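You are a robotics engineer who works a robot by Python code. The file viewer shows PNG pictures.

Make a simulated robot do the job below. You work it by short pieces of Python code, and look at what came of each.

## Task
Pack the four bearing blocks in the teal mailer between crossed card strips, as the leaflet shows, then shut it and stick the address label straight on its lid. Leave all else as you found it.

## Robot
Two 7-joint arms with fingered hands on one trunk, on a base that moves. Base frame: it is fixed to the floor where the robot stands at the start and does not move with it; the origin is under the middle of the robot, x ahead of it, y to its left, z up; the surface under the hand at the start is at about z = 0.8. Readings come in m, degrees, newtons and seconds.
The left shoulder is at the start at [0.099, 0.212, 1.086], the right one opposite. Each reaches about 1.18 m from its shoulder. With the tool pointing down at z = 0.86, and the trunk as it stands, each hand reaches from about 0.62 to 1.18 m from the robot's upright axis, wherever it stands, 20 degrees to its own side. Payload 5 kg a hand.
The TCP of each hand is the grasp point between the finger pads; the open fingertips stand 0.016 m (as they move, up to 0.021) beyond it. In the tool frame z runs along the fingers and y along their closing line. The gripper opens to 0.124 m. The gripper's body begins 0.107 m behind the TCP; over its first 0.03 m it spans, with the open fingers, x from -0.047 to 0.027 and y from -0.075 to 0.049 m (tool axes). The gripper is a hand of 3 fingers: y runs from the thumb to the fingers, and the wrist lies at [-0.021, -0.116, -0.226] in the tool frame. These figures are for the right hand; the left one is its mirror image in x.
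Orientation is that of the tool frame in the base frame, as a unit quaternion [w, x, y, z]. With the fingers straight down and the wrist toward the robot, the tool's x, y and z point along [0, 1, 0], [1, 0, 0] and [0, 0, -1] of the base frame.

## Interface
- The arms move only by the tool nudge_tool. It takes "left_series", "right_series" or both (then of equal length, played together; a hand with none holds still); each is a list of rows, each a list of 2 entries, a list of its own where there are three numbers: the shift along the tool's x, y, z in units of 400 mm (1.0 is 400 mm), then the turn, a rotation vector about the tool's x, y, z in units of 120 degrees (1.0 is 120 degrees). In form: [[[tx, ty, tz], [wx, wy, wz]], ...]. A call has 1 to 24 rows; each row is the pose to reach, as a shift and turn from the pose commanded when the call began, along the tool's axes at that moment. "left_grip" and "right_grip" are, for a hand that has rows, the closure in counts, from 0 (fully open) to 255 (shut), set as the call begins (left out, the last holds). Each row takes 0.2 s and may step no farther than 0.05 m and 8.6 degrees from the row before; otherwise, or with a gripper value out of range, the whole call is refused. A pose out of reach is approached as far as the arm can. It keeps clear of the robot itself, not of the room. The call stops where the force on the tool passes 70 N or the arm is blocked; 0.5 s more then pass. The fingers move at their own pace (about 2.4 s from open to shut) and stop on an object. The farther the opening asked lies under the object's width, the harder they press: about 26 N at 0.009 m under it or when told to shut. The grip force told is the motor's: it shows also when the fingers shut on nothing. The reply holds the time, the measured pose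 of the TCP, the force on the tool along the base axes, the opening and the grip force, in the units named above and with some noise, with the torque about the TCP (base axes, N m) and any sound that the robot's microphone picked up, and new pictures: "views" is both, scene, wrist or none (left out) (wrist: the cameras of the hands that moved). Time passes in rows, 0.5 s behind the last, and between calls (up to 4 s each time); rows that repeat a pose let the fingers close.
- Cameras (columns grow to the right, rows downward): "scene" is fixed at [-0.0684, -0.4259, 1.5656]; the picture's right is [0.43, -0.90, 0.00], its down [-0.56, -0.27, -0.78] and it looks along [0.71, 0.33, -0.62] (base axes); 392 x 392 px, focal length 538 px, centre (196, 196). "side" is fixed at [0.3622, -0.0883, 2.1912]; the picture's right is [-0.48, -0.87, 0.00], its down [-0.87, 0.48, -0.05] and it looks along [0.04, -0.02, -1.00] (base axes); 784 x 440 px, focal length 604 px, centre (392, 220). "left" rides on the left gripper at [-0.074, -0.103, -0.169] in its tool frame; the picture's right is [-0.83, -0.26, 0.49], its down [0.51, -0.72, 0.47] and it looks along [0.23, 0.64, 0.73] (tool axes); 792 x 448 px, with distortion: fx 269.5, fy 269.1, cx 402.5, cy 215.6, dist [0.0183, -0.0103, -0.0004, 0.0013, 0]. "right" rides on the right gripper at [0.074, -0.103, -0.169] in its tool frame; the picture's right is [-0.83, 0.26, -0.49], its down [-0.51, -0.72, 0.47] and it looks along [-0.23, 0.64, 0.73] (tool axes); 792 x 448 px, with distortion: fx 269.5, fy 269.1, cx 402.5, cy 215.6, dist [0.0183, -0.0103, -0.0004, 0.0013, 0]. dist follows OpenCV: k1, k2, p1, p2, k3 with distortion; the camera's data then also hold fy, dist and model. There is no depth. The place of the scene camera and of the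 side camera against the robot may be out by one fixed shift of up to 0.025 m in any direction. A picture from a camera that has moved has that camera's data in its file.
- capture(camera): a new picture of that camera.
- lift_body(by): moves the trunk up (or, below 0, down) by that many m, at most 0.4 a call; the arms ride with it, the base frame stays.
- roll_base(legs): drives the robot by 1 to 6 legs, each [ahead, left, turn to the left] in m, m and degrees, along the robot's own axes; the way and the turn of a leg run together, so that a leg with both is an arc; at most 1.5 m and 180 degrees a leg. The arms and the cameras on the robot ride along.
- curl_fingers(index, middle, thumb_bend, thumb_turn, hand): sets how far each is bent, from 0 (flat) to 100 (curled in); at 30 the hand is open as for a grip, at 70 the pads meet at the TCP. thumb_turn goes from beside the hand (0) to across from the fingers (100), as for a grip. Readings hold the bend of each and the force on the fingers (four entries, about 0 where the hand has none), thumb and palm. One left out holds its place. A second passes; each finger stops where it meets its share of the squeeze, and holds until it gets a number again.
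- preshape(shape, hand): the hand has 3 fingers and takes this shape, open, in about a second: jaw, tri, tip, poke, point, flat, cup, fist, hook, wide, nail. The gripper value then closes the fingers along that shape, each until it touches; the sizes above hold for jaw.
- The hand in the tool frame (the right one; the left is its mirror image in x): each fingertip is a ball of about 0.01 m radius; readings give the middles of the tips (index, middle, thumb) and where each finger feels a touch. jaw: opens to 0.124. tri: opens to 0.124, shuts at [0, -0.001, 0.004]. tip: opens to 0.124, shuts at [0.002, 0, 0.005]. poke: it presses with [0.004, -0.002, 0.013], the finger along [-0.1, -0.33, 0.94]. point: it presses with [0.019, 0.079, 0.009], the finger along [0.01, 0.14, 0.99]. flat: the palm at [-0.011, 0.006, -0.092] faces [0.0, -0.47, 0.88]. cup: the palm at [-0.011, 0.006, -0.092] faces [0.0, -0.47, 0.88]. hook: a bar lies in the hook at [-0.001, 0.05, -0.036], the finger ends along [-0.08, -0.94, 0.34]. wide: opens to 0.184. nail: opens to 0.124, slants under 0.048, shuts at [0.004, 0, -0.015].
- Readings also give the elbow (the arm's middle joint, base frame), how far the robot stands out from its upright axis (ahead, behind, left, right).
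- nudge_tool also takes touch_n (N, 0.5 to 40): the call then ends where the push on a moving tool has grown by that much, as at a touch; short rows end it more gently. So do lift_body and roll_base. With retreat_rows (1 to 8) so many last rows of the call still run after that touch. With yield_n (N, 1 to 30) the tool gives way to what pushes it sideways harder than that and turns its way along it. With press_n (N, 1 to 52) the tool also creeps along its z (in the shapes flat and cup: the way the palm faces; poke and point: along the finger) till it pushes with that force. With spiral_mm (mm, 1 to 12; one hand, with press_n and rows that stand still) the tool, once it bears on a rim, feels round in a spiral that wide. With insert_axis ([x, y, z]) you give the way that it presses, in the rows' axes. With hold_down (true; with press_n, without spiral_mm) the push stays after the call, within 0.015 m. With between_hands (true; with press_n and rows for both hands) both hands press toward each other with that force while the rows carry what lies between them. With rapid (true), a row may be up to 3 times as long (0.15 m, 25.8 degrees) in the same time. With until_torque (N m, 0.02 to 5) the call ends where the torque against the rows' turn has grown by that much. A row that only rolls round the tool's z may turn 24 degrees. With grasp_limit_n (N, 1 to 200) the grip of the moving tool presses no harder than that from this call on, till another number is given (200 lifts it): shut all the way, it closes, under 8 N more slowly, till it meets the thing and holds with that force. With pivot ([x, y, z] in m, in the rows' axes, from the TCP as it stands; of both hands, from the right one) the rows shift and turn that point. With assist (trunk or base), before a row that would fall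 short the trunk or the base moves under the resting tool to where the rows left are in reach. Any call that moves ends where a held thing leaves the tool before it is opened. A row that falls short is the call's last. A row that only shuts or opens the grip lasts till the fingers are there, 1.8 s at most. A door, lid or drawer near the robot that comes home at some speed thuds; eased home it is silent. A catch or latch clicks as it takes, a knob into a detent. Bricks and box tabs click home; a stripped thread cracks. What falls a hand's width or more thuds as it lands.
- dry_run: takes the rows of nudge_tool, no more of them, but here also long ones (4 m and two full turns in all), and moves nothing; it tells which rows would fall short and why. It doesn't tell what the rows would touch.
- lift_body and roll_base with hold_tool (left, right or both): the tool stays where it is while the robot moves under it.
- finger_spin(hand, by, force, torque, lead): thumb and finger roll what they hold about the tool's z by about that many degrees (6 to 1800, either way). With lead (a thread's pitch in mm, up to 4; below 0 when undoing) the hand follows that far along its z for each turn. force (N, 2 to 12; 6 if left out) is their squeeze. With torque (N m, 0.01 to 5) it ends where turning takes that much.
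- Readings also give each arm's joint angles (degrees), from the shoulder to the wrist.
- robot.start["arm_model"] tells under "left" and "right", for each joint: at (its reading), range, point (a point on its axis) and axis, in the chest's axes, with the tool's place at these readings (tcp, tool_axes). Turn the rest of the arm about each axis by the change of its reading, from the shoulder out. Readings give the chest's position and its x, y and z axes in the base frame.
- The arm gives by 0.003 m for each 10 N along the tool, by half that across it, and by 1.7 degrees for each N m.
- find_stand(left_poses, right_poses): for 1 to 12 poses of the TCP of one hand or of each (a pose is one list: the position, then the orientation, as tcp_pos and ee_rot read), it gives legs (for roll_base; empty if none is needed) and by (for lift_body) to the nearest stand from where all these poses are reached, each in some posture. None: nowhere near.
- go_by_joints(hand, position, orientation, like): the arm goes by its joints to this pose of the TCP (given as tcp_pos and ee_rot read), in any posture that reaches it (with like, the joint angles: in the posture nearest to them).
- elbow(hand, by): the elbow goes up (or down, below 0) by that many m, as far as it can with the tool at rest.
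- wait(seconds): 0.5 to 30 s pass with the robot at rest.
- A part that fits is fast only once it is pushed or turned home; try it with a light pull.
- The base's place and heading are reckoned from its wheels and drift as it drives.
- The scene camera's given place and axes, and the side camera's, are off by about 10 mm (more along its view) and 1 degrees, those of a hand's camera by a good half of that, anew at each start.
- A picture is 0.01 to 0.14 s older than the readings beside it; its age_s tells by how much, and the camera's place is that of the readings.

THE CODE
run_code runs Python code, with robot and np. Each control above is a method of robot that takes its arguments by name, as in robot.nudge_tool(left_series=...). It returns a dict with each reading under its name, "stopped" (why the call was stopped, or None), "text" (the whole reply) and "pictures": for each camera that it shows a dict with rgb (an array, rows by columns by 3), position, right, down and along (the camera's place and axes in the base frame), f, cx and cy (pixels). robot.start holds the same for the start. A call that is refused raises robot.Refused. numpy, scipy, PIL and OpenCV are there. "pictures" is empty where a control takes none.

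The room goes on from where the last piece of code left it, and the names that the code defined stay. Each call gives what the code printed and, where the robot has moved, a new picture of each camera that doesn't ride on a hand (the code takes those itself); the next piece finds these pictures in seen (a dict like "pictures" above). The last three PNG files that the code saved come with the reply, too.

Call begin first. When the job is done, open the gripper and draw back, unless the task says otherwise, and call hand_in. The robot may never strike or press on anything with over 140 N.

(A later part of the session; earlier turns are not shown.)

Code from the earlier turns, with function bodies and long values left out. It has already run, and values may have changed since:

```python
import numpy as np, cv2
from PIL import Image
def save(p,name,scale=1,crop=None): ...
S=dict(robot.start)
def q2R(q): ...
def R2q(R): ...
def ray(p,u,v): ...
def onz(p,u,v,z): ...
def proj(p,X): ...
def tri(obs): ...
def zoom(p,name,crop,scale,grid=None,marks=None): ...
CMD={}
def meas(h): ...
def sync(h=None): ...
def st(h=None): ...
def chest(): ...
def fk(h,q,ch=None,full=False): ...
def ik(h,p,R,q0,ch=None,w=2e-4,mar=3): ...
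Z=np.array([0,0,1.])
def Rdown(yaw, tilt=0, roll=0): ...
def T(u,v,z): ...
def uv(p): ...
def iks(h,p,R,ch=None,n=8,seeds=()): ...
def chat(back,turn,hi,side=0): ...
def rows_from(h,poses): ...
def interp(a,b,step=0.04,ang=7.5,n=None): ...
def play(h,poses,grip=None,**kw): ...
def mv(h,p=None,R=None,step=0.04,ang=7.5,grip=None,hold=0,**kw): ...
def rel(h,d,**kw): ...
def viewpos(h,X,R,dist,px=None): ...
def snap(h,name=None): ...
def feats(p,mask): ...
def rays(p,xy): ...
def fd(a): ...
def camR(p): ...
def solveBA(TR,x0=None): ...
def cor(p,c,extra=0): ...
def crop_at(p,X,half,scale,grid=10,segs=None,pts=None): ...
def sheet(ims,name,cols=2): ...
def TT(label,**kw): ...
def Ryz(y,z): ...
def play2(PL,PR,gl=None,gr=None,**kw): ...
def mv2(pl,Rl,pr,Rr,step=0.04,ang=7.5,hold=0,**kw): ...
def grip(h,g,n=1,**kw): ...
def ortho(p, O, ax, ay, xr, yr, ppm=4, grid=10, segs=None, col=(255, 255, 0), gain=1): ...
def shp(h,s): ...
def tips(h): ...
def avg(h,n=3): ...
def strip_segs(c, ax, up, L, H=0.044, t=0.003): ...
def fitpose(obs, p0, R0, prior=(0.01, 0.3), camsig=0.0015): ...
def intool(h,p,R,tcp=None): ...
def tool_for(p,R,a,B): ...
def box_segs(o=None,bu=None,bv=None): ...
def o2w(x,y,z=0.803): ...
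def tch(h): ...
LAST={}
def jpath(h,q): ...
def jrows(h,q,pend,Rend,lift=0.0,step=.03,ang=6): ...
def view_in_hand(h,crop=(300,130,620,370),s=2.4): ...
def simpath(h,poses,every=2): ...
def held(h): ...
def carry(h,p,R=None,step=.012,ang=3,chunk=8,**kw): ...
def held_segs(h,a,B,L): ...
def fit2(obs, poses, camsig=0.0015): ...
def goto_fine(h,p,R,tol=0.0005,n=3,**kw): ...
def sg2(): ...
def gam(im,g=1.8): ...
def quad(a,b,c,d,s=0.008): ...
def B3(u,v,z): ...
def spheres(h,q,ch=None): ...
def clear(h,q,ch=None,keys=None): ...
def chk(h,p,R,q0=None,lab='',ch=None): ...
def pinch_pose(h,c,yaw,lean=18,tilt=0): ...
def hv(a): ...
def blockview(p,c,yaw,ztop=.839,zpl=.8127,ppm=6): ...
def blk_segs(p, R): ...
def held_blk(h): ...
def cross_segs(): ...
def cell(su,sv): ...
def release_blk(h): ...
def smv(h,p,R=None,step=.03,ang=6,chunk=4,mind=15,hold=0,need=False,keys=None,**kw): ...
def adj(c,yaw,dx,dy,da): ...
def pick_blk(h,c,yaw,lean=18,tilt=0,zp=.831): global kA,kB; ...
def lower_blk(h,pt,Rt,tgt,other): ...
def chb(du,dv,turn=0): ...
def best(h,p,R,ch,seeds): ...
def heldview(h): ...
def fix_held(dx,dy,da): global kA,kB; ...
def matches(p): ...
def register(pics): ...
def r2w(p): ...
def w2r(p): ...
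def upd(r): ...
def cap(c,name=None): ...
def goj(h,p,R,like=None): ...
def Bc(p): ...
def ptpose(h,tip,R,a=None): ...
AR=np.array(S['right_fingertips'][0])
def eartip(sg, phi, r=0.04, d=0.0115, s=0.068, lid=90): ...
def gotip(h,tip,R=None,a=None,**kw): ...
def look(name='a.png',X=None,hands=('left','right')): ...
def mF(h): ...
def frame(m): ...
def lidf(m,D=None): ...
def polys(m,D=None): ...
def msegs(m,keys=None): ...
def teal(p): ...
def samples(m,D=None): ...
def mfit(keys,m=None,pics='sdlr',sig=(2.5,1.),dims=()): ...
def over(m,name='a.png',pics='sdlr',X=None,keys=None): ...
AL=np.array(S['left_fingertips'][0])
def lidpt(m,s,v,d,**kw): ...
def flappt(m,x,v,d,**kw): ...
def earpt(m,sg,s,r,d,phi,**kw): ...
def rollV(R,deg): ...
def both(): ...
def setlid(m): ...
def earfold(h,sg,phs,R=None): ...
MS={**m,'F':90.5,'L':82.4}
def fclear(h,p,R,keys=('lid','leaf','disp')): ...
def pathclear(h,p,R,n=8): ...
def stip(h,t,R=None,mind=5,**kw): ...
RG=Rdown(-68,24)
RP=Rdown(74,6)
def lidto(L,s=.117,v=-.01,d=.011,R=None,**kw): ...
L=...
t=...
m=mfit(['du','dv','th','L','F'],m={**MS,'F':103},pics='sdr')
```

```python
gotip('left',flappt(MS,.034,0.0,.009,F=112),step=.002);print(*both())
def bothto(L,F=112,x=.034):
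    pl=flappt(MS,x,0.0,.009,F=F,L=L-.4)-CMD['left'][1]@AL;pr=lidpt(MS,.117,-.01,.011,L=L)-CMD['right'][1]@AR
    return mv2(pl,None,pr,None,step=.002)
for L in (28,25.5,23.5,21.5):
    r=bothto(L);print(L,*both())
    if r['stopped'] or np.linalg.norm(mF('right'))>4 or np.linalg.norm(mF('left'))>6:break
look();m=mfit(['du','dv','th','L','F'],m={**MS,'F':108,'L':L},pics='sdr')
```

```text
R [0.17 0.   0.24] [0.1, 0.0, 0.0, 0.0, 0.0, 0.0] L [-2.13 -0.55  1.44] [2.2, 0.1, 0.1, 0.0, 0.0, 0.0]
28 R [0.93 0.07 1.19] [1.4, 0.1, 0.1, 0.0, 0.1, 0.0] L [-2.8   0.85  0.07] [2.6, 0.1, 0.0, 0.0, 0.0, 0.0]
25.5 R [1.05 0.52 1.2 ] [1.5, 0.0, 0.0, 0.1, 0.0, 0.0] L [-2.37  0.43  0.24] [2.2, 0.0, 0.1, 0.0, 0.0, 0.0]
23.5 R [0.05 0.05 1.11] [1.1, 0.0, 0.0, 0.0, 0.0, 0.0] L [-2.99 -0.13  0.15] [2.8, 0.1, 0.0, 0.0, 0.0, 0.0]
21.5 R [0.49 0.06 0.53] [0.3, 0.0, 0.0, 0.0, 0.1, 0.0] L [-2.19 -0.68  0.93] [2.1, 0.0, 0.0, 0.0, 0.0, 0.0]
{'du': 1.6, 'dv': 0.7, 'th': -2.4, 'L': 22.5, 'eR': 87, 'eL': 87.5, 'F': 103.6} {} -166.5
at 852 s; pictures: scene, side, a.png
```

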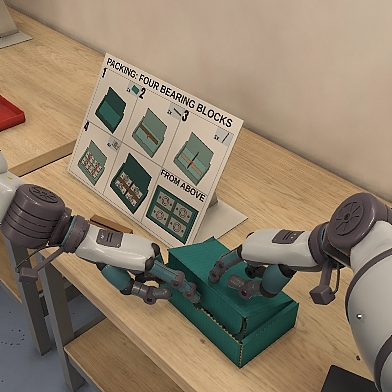

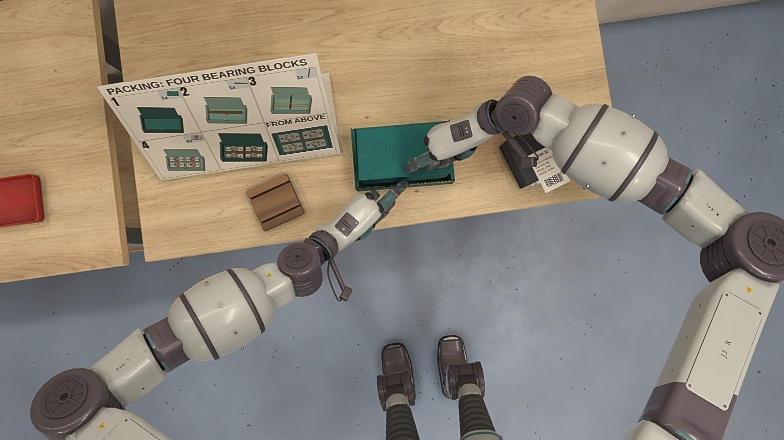

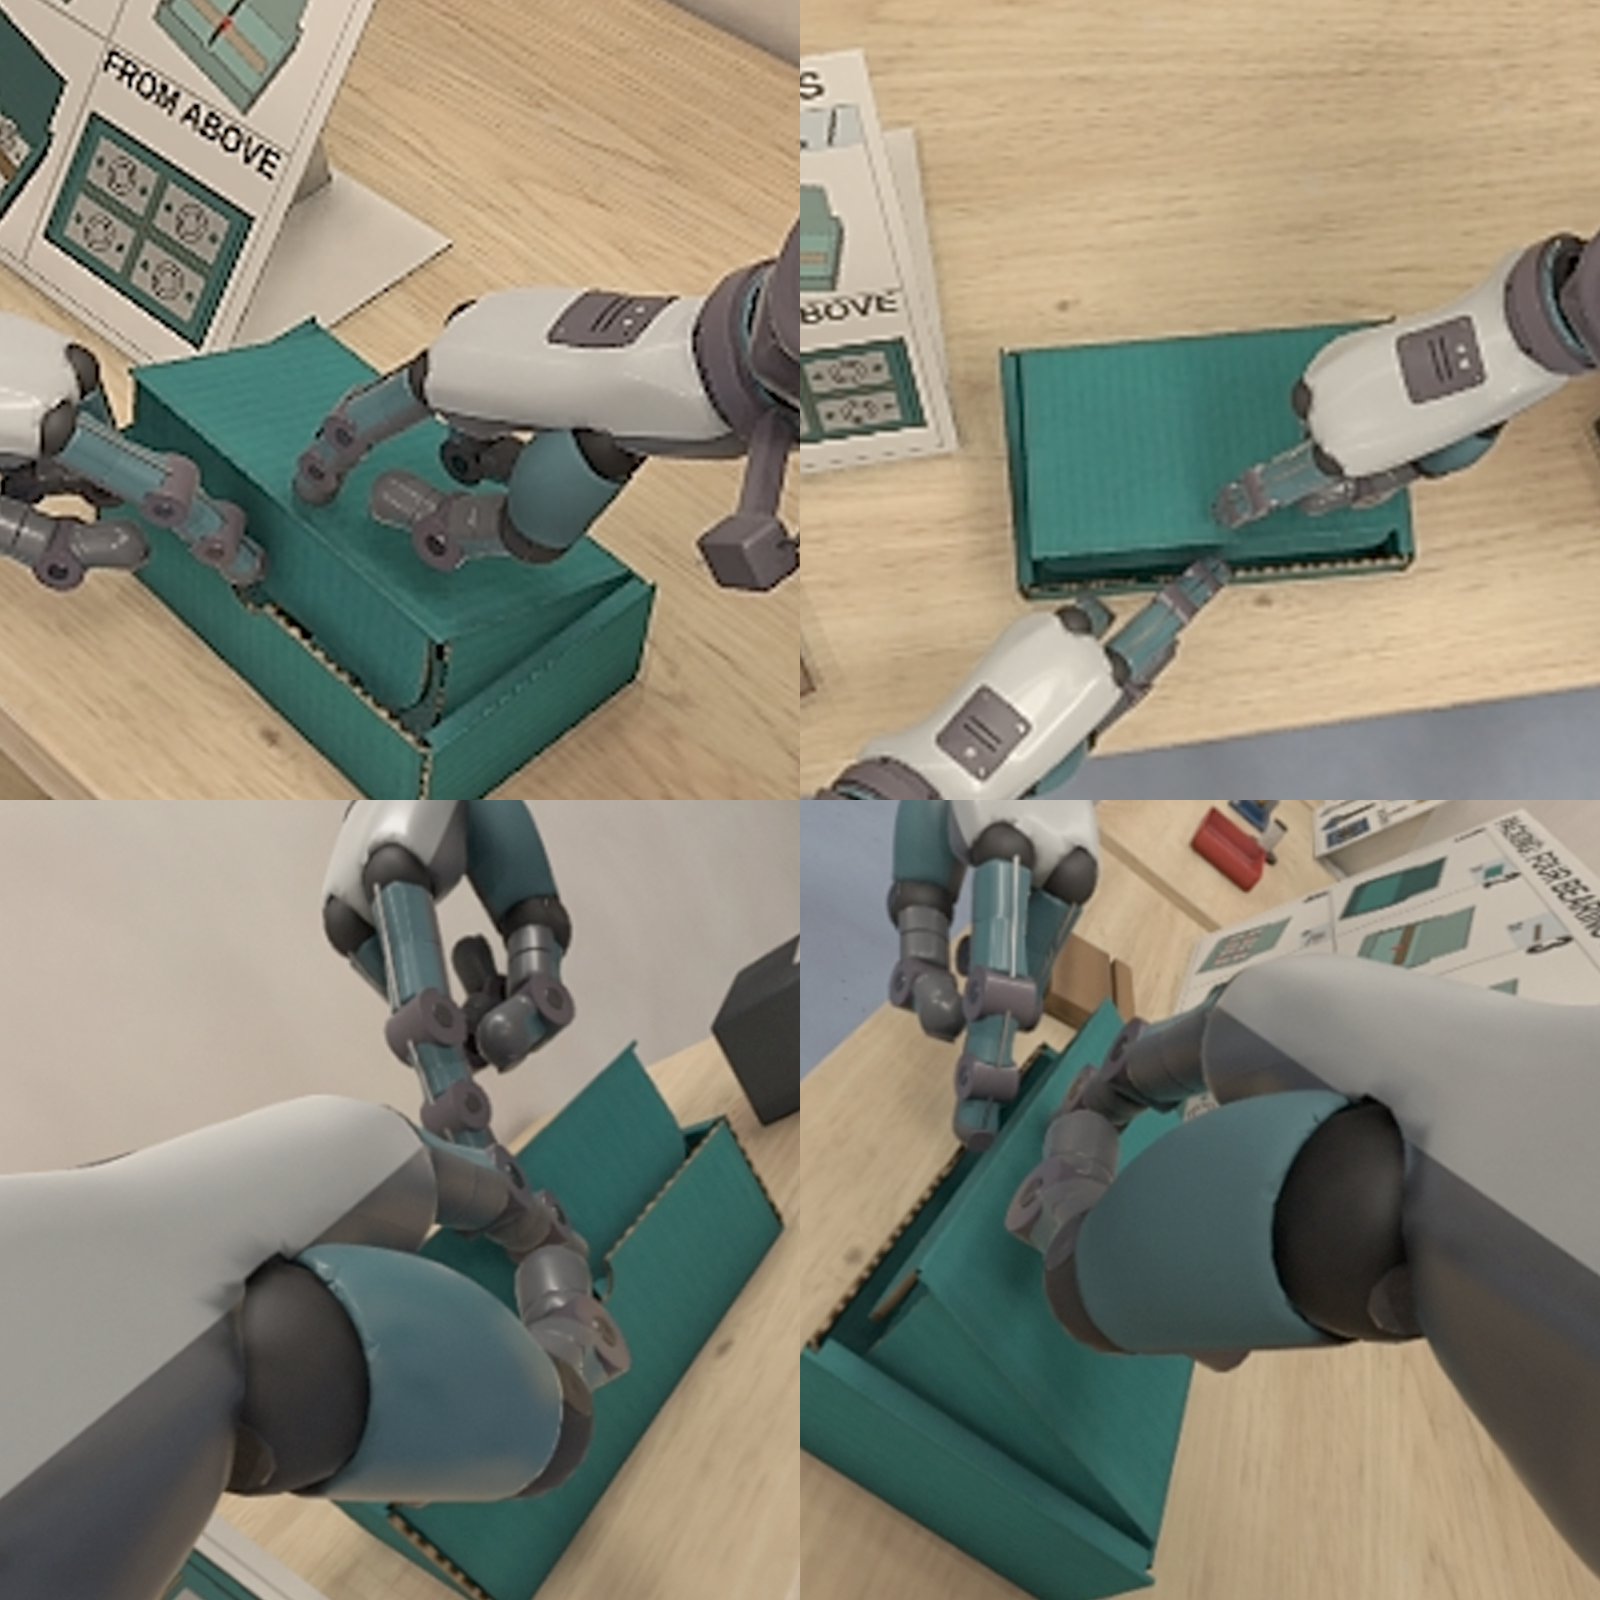

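```python
lidto(19.3);print(*both())
o,bu,bv=frame(MS)
rel('left',-bu*.012+Z*.002,step=.002);print(*both())
rel('left',-bu*.025+Z*.008,step=.008)
for L in (17,14,11,8):
    r=lidto(L);print(L,*both()[:3],Bc(tips('right')[0]))
    if r['stopped'] or np.linalg.norm(mF('right'))>5:break
look()
```

```text
R [ 0.48 -1.36  2.1 ] [1.9, 0.0, 0.0, 0.0, 0.0, 0.1] L [-2.12  0.21 -0.83] [3.0, 0.0, 0.0, 0.1, 0.0, 0.0]
R [0.6  0.09 1.64] [1.1, 0.1, 0.0, 0.0, 0.1, 0.0] L [ 0.45  0.22 -0.04] [0.0, 0.1, 0.1, 0.0, 0.0, 0.0]
17 R [ 0.75 -0.32  0.35] [0.9, 0.0, 0.0, 0.0, 0.0, 0.1] [-0.0415 -0.009   0.9105]
14 R [ 0.42 -0.23  1.29] [1.4, 0.0, 0.0, 0.0, 0.0, 0.0] [-0.0434 -0.0104  0.9045]
11 R [0.69 0.49 1.24] [1.4, 0.1, 0.1, 0.0, 0.0, 0.1] [-0.0454 -0.0088  0.8976]
8 R [-0.22  0.17  0.61] [0.7, 0.0, 0.1, 0.0, 0.0, 0.0] [-0.0474 -0.0084  0.8912]
at 862 s; pictures: scene, side, a.png
```

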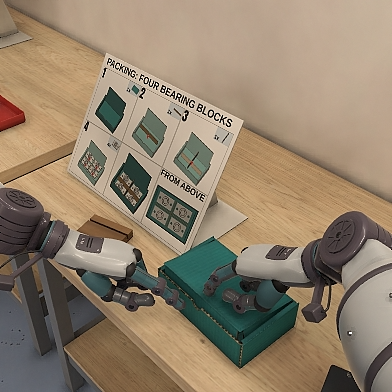

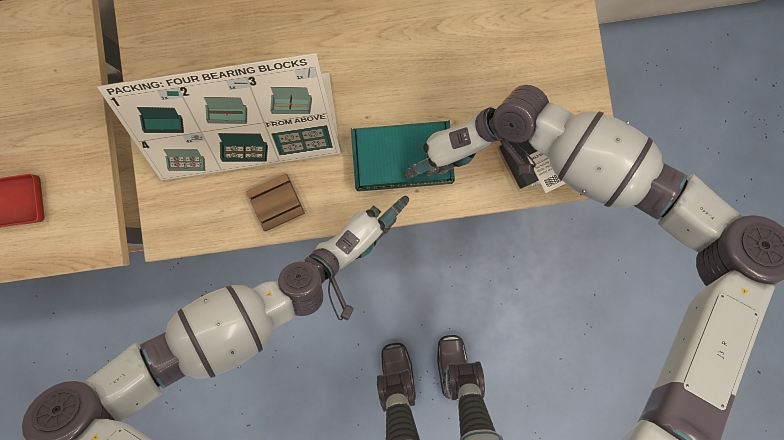

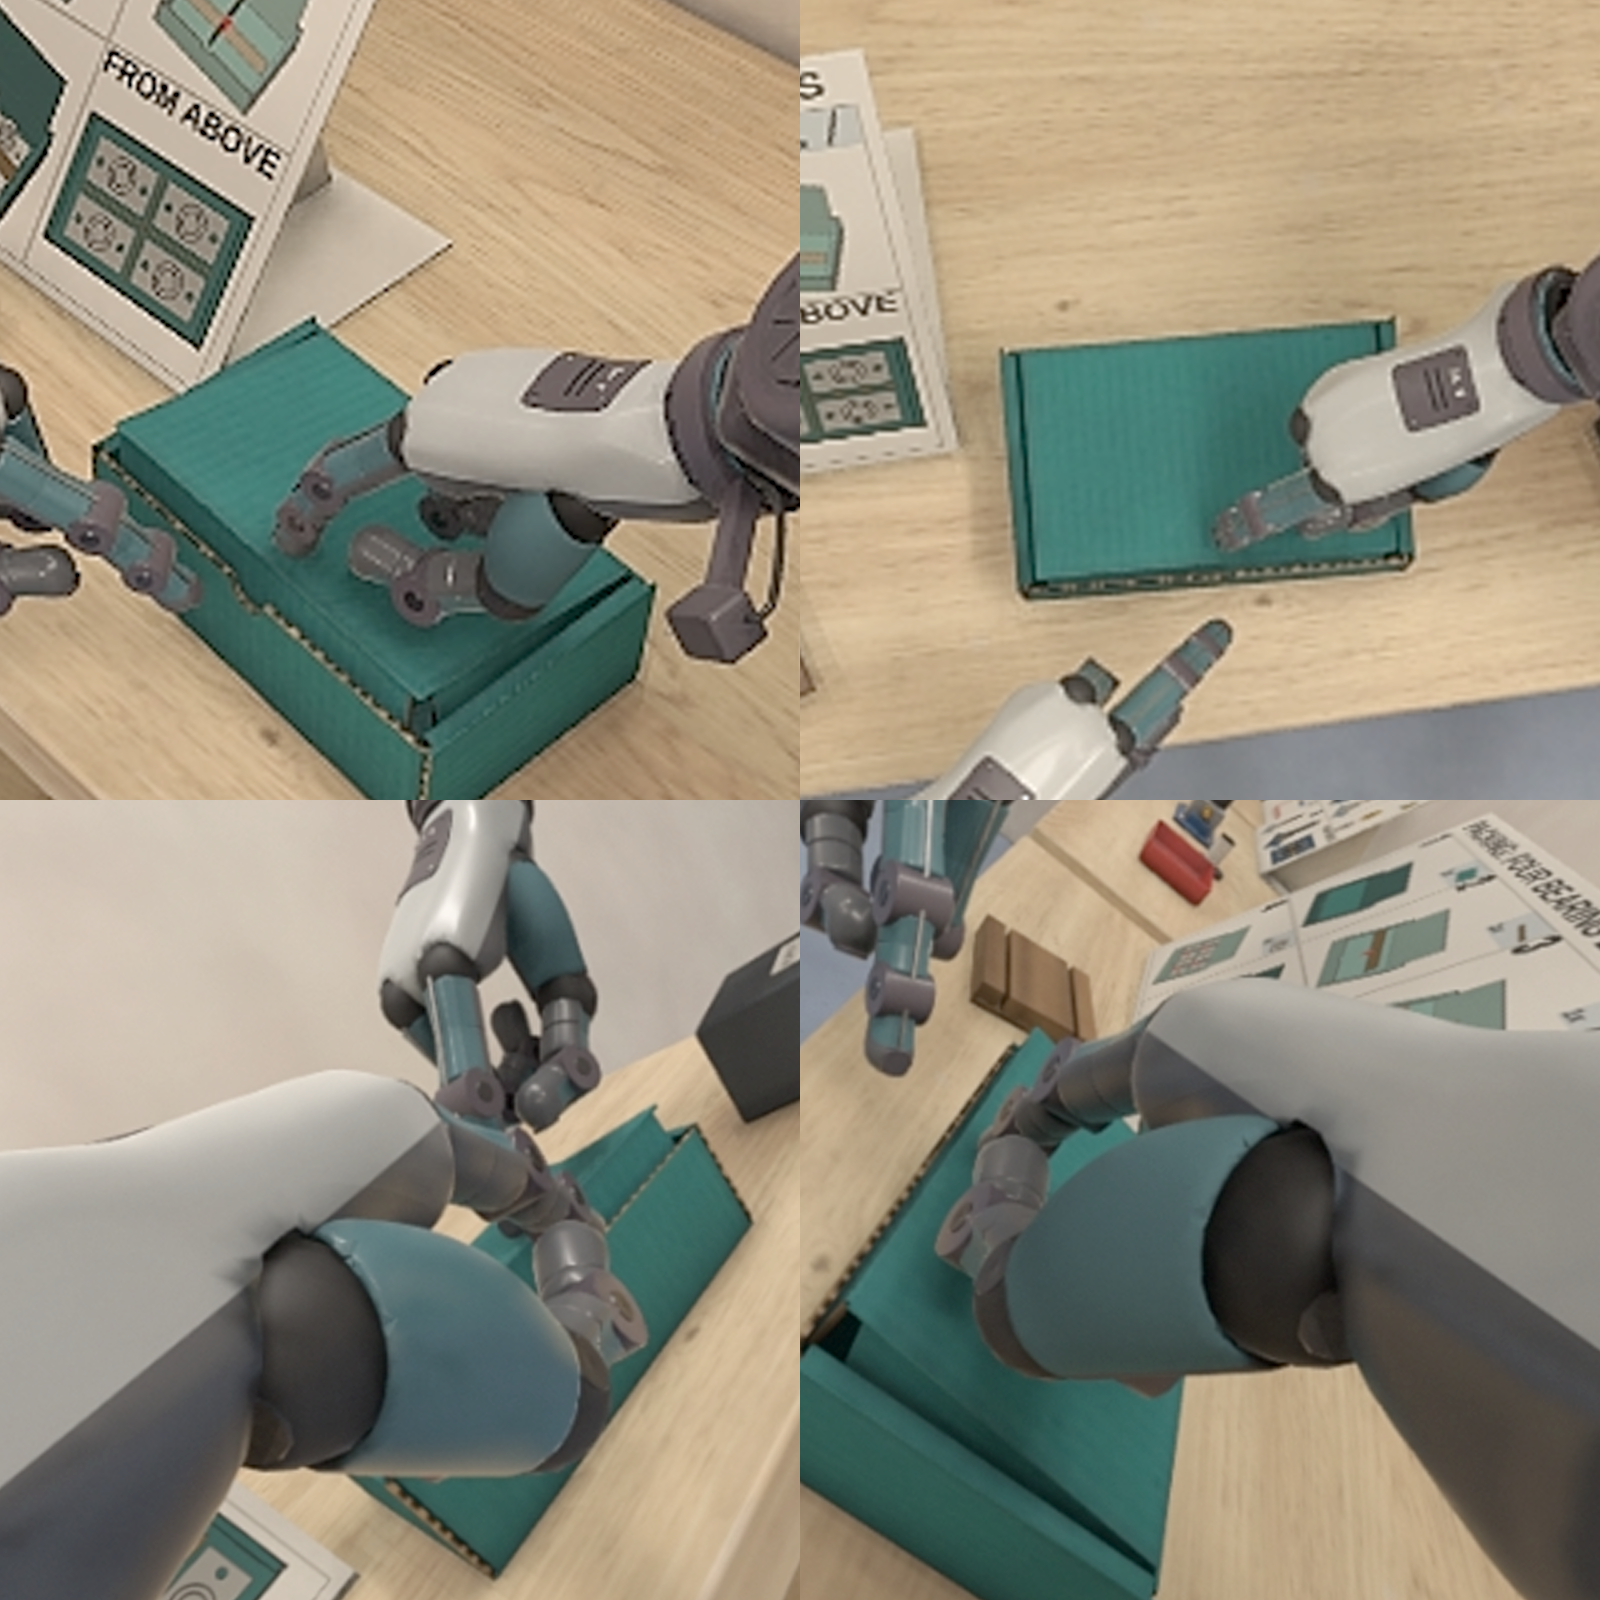

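```python
for L in (6,4.5,3,1.5,0,-1,-2,-3,-4,-5):
    r=lidto(L);hd=r.get('heard');print(L,*both()[:3],Bc(tips('right')[0]),hd,LAST.get('heard'))
    if r['stopped'] or np.linalg.norm(mF('right'))>7:break
look()
```

```text
6 R [ 0.56 -0.09  0.74] [0.2, 0.0, 0.1, 0.0, 0.1, 0.0] [-0.0488 -0.0091  0.8874] None None
4.5 R [-0.25 -0.39  0.84] [1.1, 0.0, 0.1, 0.0, 0.0, 0.0] [-0.0493 -0.0081  0.8854] None None
3 R [ 0.33 -0.43  1.  ] [0.6, 0.1, 0.0, 0.1, 0.1, 0.0] [-0.0505 -0.0071  0.8835] None None
1.5 R [0.48 0.22 0.44] [1.1, 0.0, 0.0, 0.1, 0.1, 0.0] [-0.0508 -0.0076  0.8806] None None
0 R [-0.24  0.4   0.82] [1.0, 0.0, 0.0, 0.0, 0.0, 0.0] [-0.0521 -0.0071  0.8767] None None
-1 R [-0.08  0.3   1.05] [0.8, 0.0, 0.1, 0.0, 0.1, 0.0] [-0.0513 -0.0083  0.8767] None None
-2 R [0.05 0.4  1.22] [0.9, 0.0, 0.0, 0.0, 0.0, 0.0] [-0.0509 -0.0081  0.8723] None None
-3 R [-0.07  0.05  0.81] [0.7, 0.1, 0.0, 0.0, 0.1, 0.0] [-0.0505 -0.0078  0.8722] None None
-4 R [ 0.05 -1.51  1.49] [1.7, 0.0, 0.1, 0.0, 0.0, 0.0] [-0.0518 -0.007   0.871 ] None None
-5 R [-0.48  0.07  4.27] [4.0, 0.0, 0.0, 0.0, 0.0, 0.0] [-0.0504 -0.0077  0.8684] None None
at 873 s; pictures: scene, side, a.png
```

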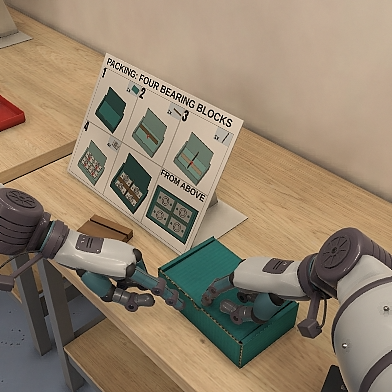

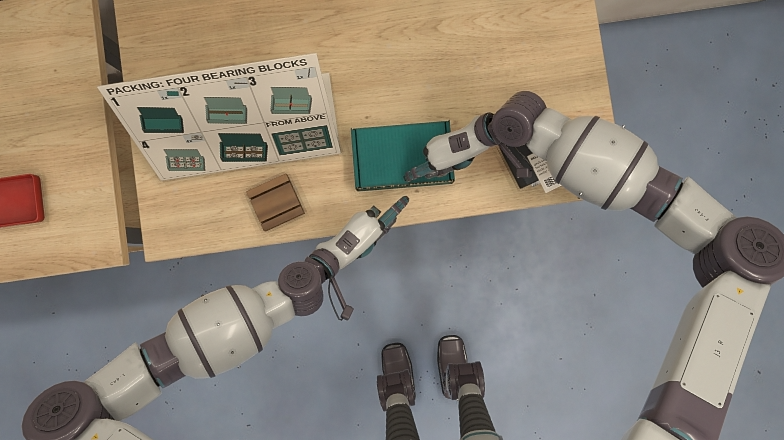

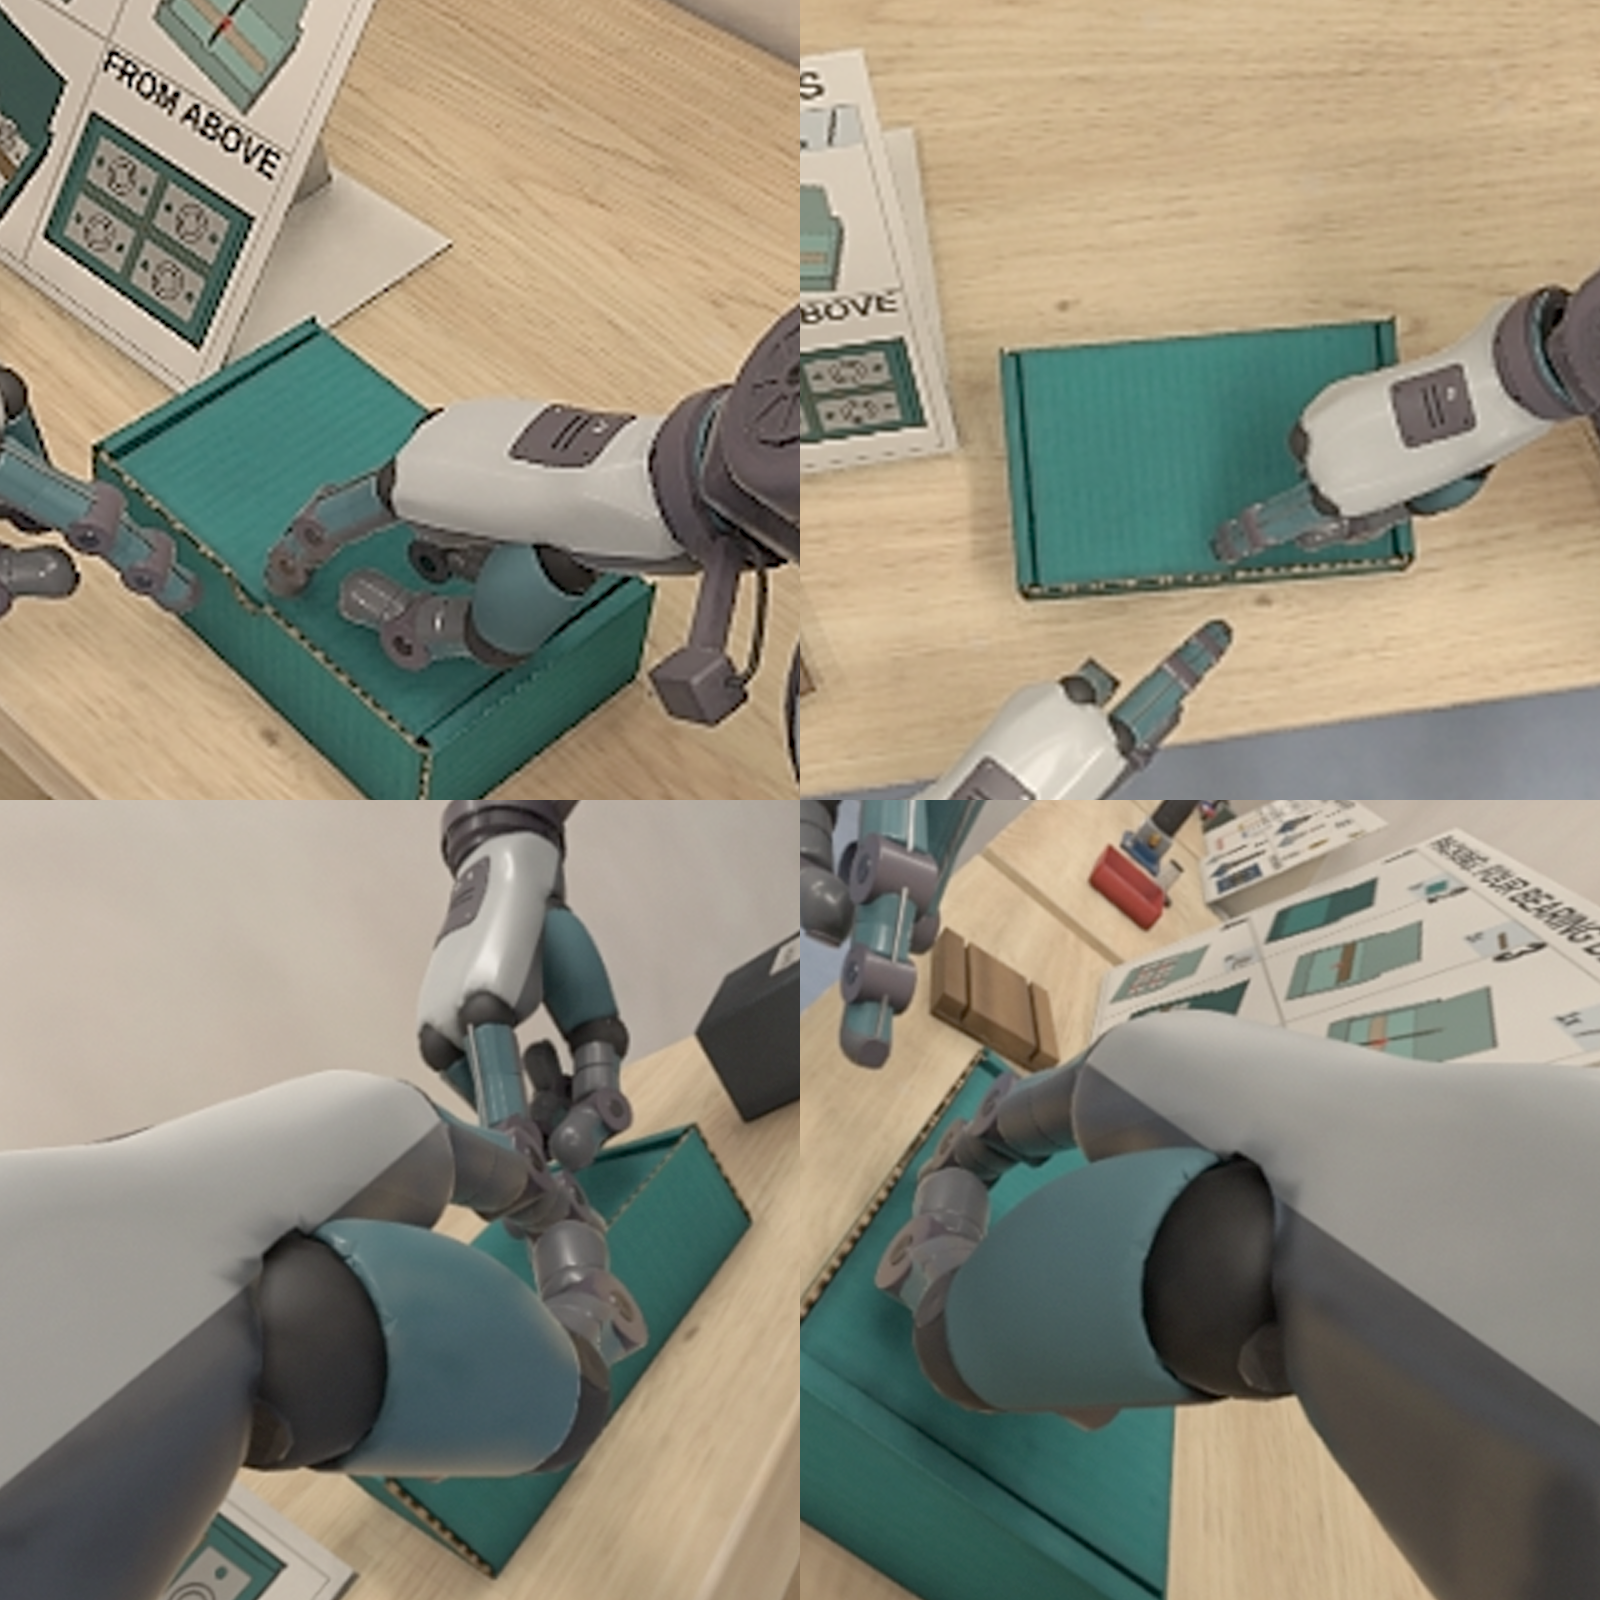

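```python
for i in range(2):
    r=rel('right',-Z*.0017);print(*both()[:3],Bc(tips('right')[0]),r.get('heard'))
r=upd(robot.wait(seconds=5));print(r['text'][-600:])
for dz in(.003,.003,.003,.003,.004,.006,.01):
    r=rel('right',Z*dz,step=.002);print(*both()[:3],Bc(tips('right')[0]),r.get('heard'))
look()
```

```text
R [0.15 0.37 6.35] [5.5, 0.1, 0.0, 0.1, 0.0, 0.0] [-0.0504 -0.0058  0.87  ] None
R [-0.38 -0.11  9.26] [8.6, 0.1, 0.0, 0.1, 0.1, 0.1] [-0.0515 -0.0063  0.8694] None
: [28.0, 100.0, 100.0, 86.0]
right_finger forces: [8.2, 0.0, 0.0, 0.0, 0.1, 0.1]
right_fingertips: [[0.0188, 0.0783, -0.0003], [-0.0135, -0.0081, -0.0688], [0.0225, 0.0365, -0.0323]]
right_touch: [[0.0195, 0.0762, 0.0073], -, -]
right_joint angles: [73.9, 44.6, -82.4, 92.4, 107.9, -51.2, -63.7]
right_elbow: [0.0841, -0.5871, 1.1757]
trunk travel left (down, up): [-0.535, 0.029]
robot x, y, heading: [-0.065, 0.0255, -19.7]
stands out: [0.724, 0.26, 0.69, 0.608]
chest position: [-0.0577, 0.0201, 1.3576]
chest axes: [[0.9158, -0.3282, -0.2314], [0.3373, 0.9414, -0.0001], [0.2179, -0.078, 0.9729]]
R [-0.9   1.97  5.79] [5.4, 0.0, 0.1, 0.0, 0.1, 0.0] [-0.0518 -0.0051  0.8688] None
R [-0.86  1.45  2.61] [2.6, 0.0, 0.0, 0.1, 0.0, 0.1] [-0.0515 -0.0075  0.8683] None
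R [ 0.24  0.2  -0.38] [0.0, 0.1, 0.0, 0.0, 0.1, 0.1] [-0.0518 -0.0081  0.8715] None
R [-0.08  0.21 -0.32] [0.0, 0.0, 0.0, 0.0, 0.0, 0.0] [-0.0516 -0.0086  0.8747] None
R [ 0.52  0.11 -0.02] [0.1, 0.0, 0.0, 0.1, 0.0, 0.0] [-0.0501 -0.0096  0.878 ] None
R [ 0.18 -0.05  0.14] [0.1, 0.0, 0.0, 0.0, 0.0, 0.1] [-0.0511 -0.0095  0.8842] None
R [-0.31  0.03  0.07] [0.0, 0.0, 0.0, 0.1, 0.0, 0.1] [-0.0508 -0.009   0.8947] None
at 890 s; pictures: scene, side, a.png
```

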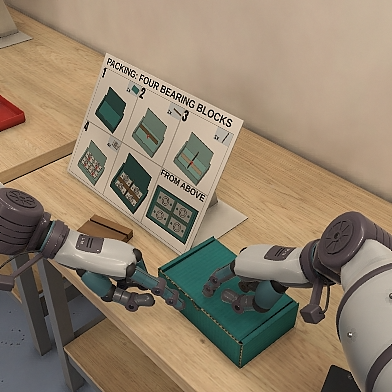

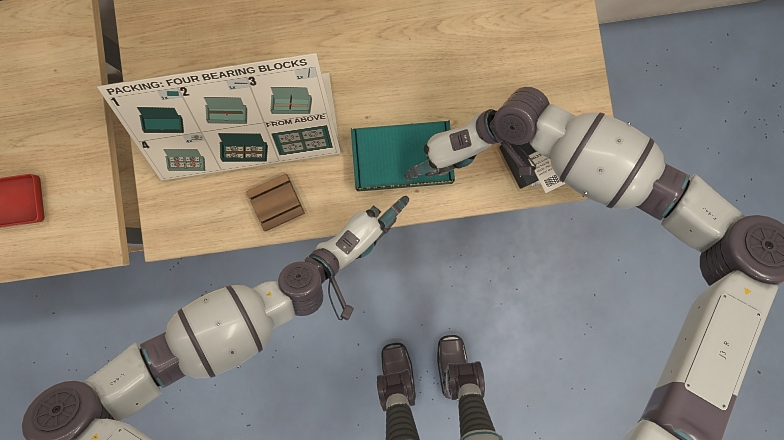

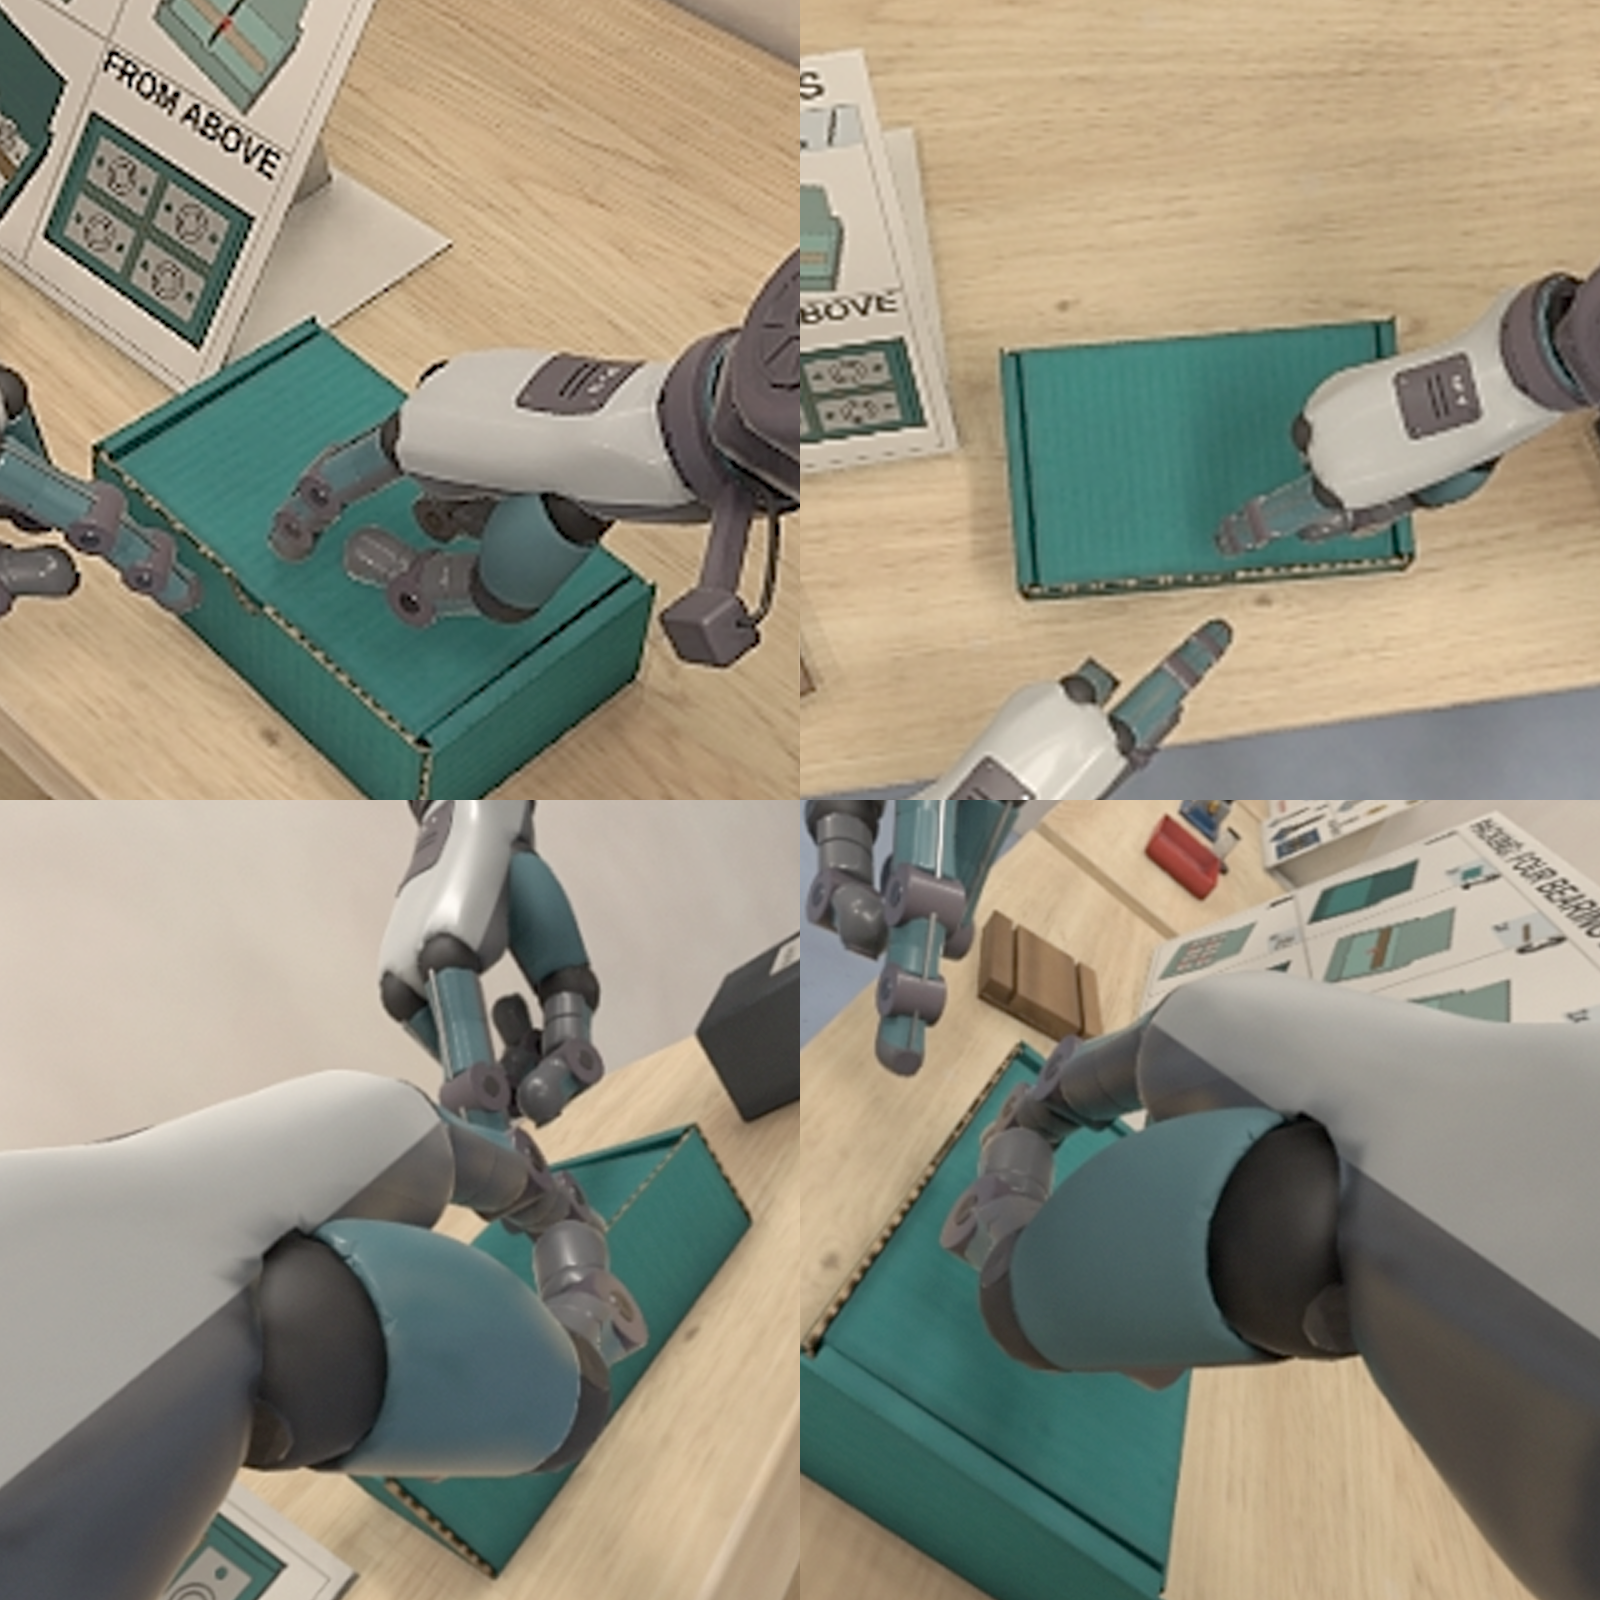

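```python
print(S.get('heard'))
MS.update(L=-1.5,F=90,eR=90,eL=90,du=1.3,dv=.5,th=-2.3);setlid(MS)
ok=stip('left',B3(-.10,.10,.95),RG,step=.025)
ok=ok and stip('left',B3(.0,.16,.98),Rdown(-70,15),step=.025,ang=4)
ok=ok and stip('right',B3(-.04,-.05,.97),RP,step=.025)
ok=ok and smv('right',T(.54,-.30,1.0),Rdown(25,5))
shp('right','tip');grip('right',170,4)
ok=ok and smv('right',T(.53,-.40,.96),Rdown(15,5),hold=2)
pr=cap('right','lb1');pl=cap('left','lb2');ps=cap('scene','lb3');pd=cap('side','lb4')
Image.fromarray(np.vstack([np.asarray(pl['rgb']),np.asarray(pr['rgb'])]).astype(np.uint8)).save('a.png')
LC=np.array([.365,-.469,.876])
Image.fromarray(crop_at(pr,LC,(130,110),5,grid=20)).save('b.png')
```

```text
thud
left {'lid': (39, 'itip'), 'leaf': (178, 'itip'), 'disp': (249, 'itip')}
smv ok, worst (60, 'pip', 'lid') q [ 74.  74. -98. 127.   4. -13.  62.] el [0.1  0.66 1.26]
left {'lid': (85, 'itip'), 'leaf': (102, 'itip'), 'disp': (341, 'itip')}
smv ok, worst (111, 'pip', 'leaf') q [ 125.   60. -146.  114.   36.    0.   49.] el [0.2  0.62 1.42]
right {'lid': (28, 'itip'), 'leaf': (182, 'itip'), 'disp': (113, 'tmcp')}
smv ok, worst (64, 'pip', 'lid') q [ 80.  50. -80.  97. 111. -58. -60.] el [ 0.27 -0.55  1.23]
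smv ok, worst (124, 'pip', 'lid') q [ 81.  76. -82. 115.  85. -39.  -8.] el [ 0.11 -0.67  1.3 ]
right grip 170 w 0.0421 gf 0.0 tips [[0.0012, 0.0301, 0.0041], [-0.0131, -0.0055, -0.0571], [0.0001, -0.0325, 0.003]] ff [0.0, 0.0, 0.1, 0.0, 0.0, 0.0]
smv ok, worst (109, 'pip', 'disp') q [ 75.  83. -82. 112.  85. -31.  -9.] el [ 0.05 -0.68  1.31]
at 904 s; pictures: scene, side, a.png, b.png
```

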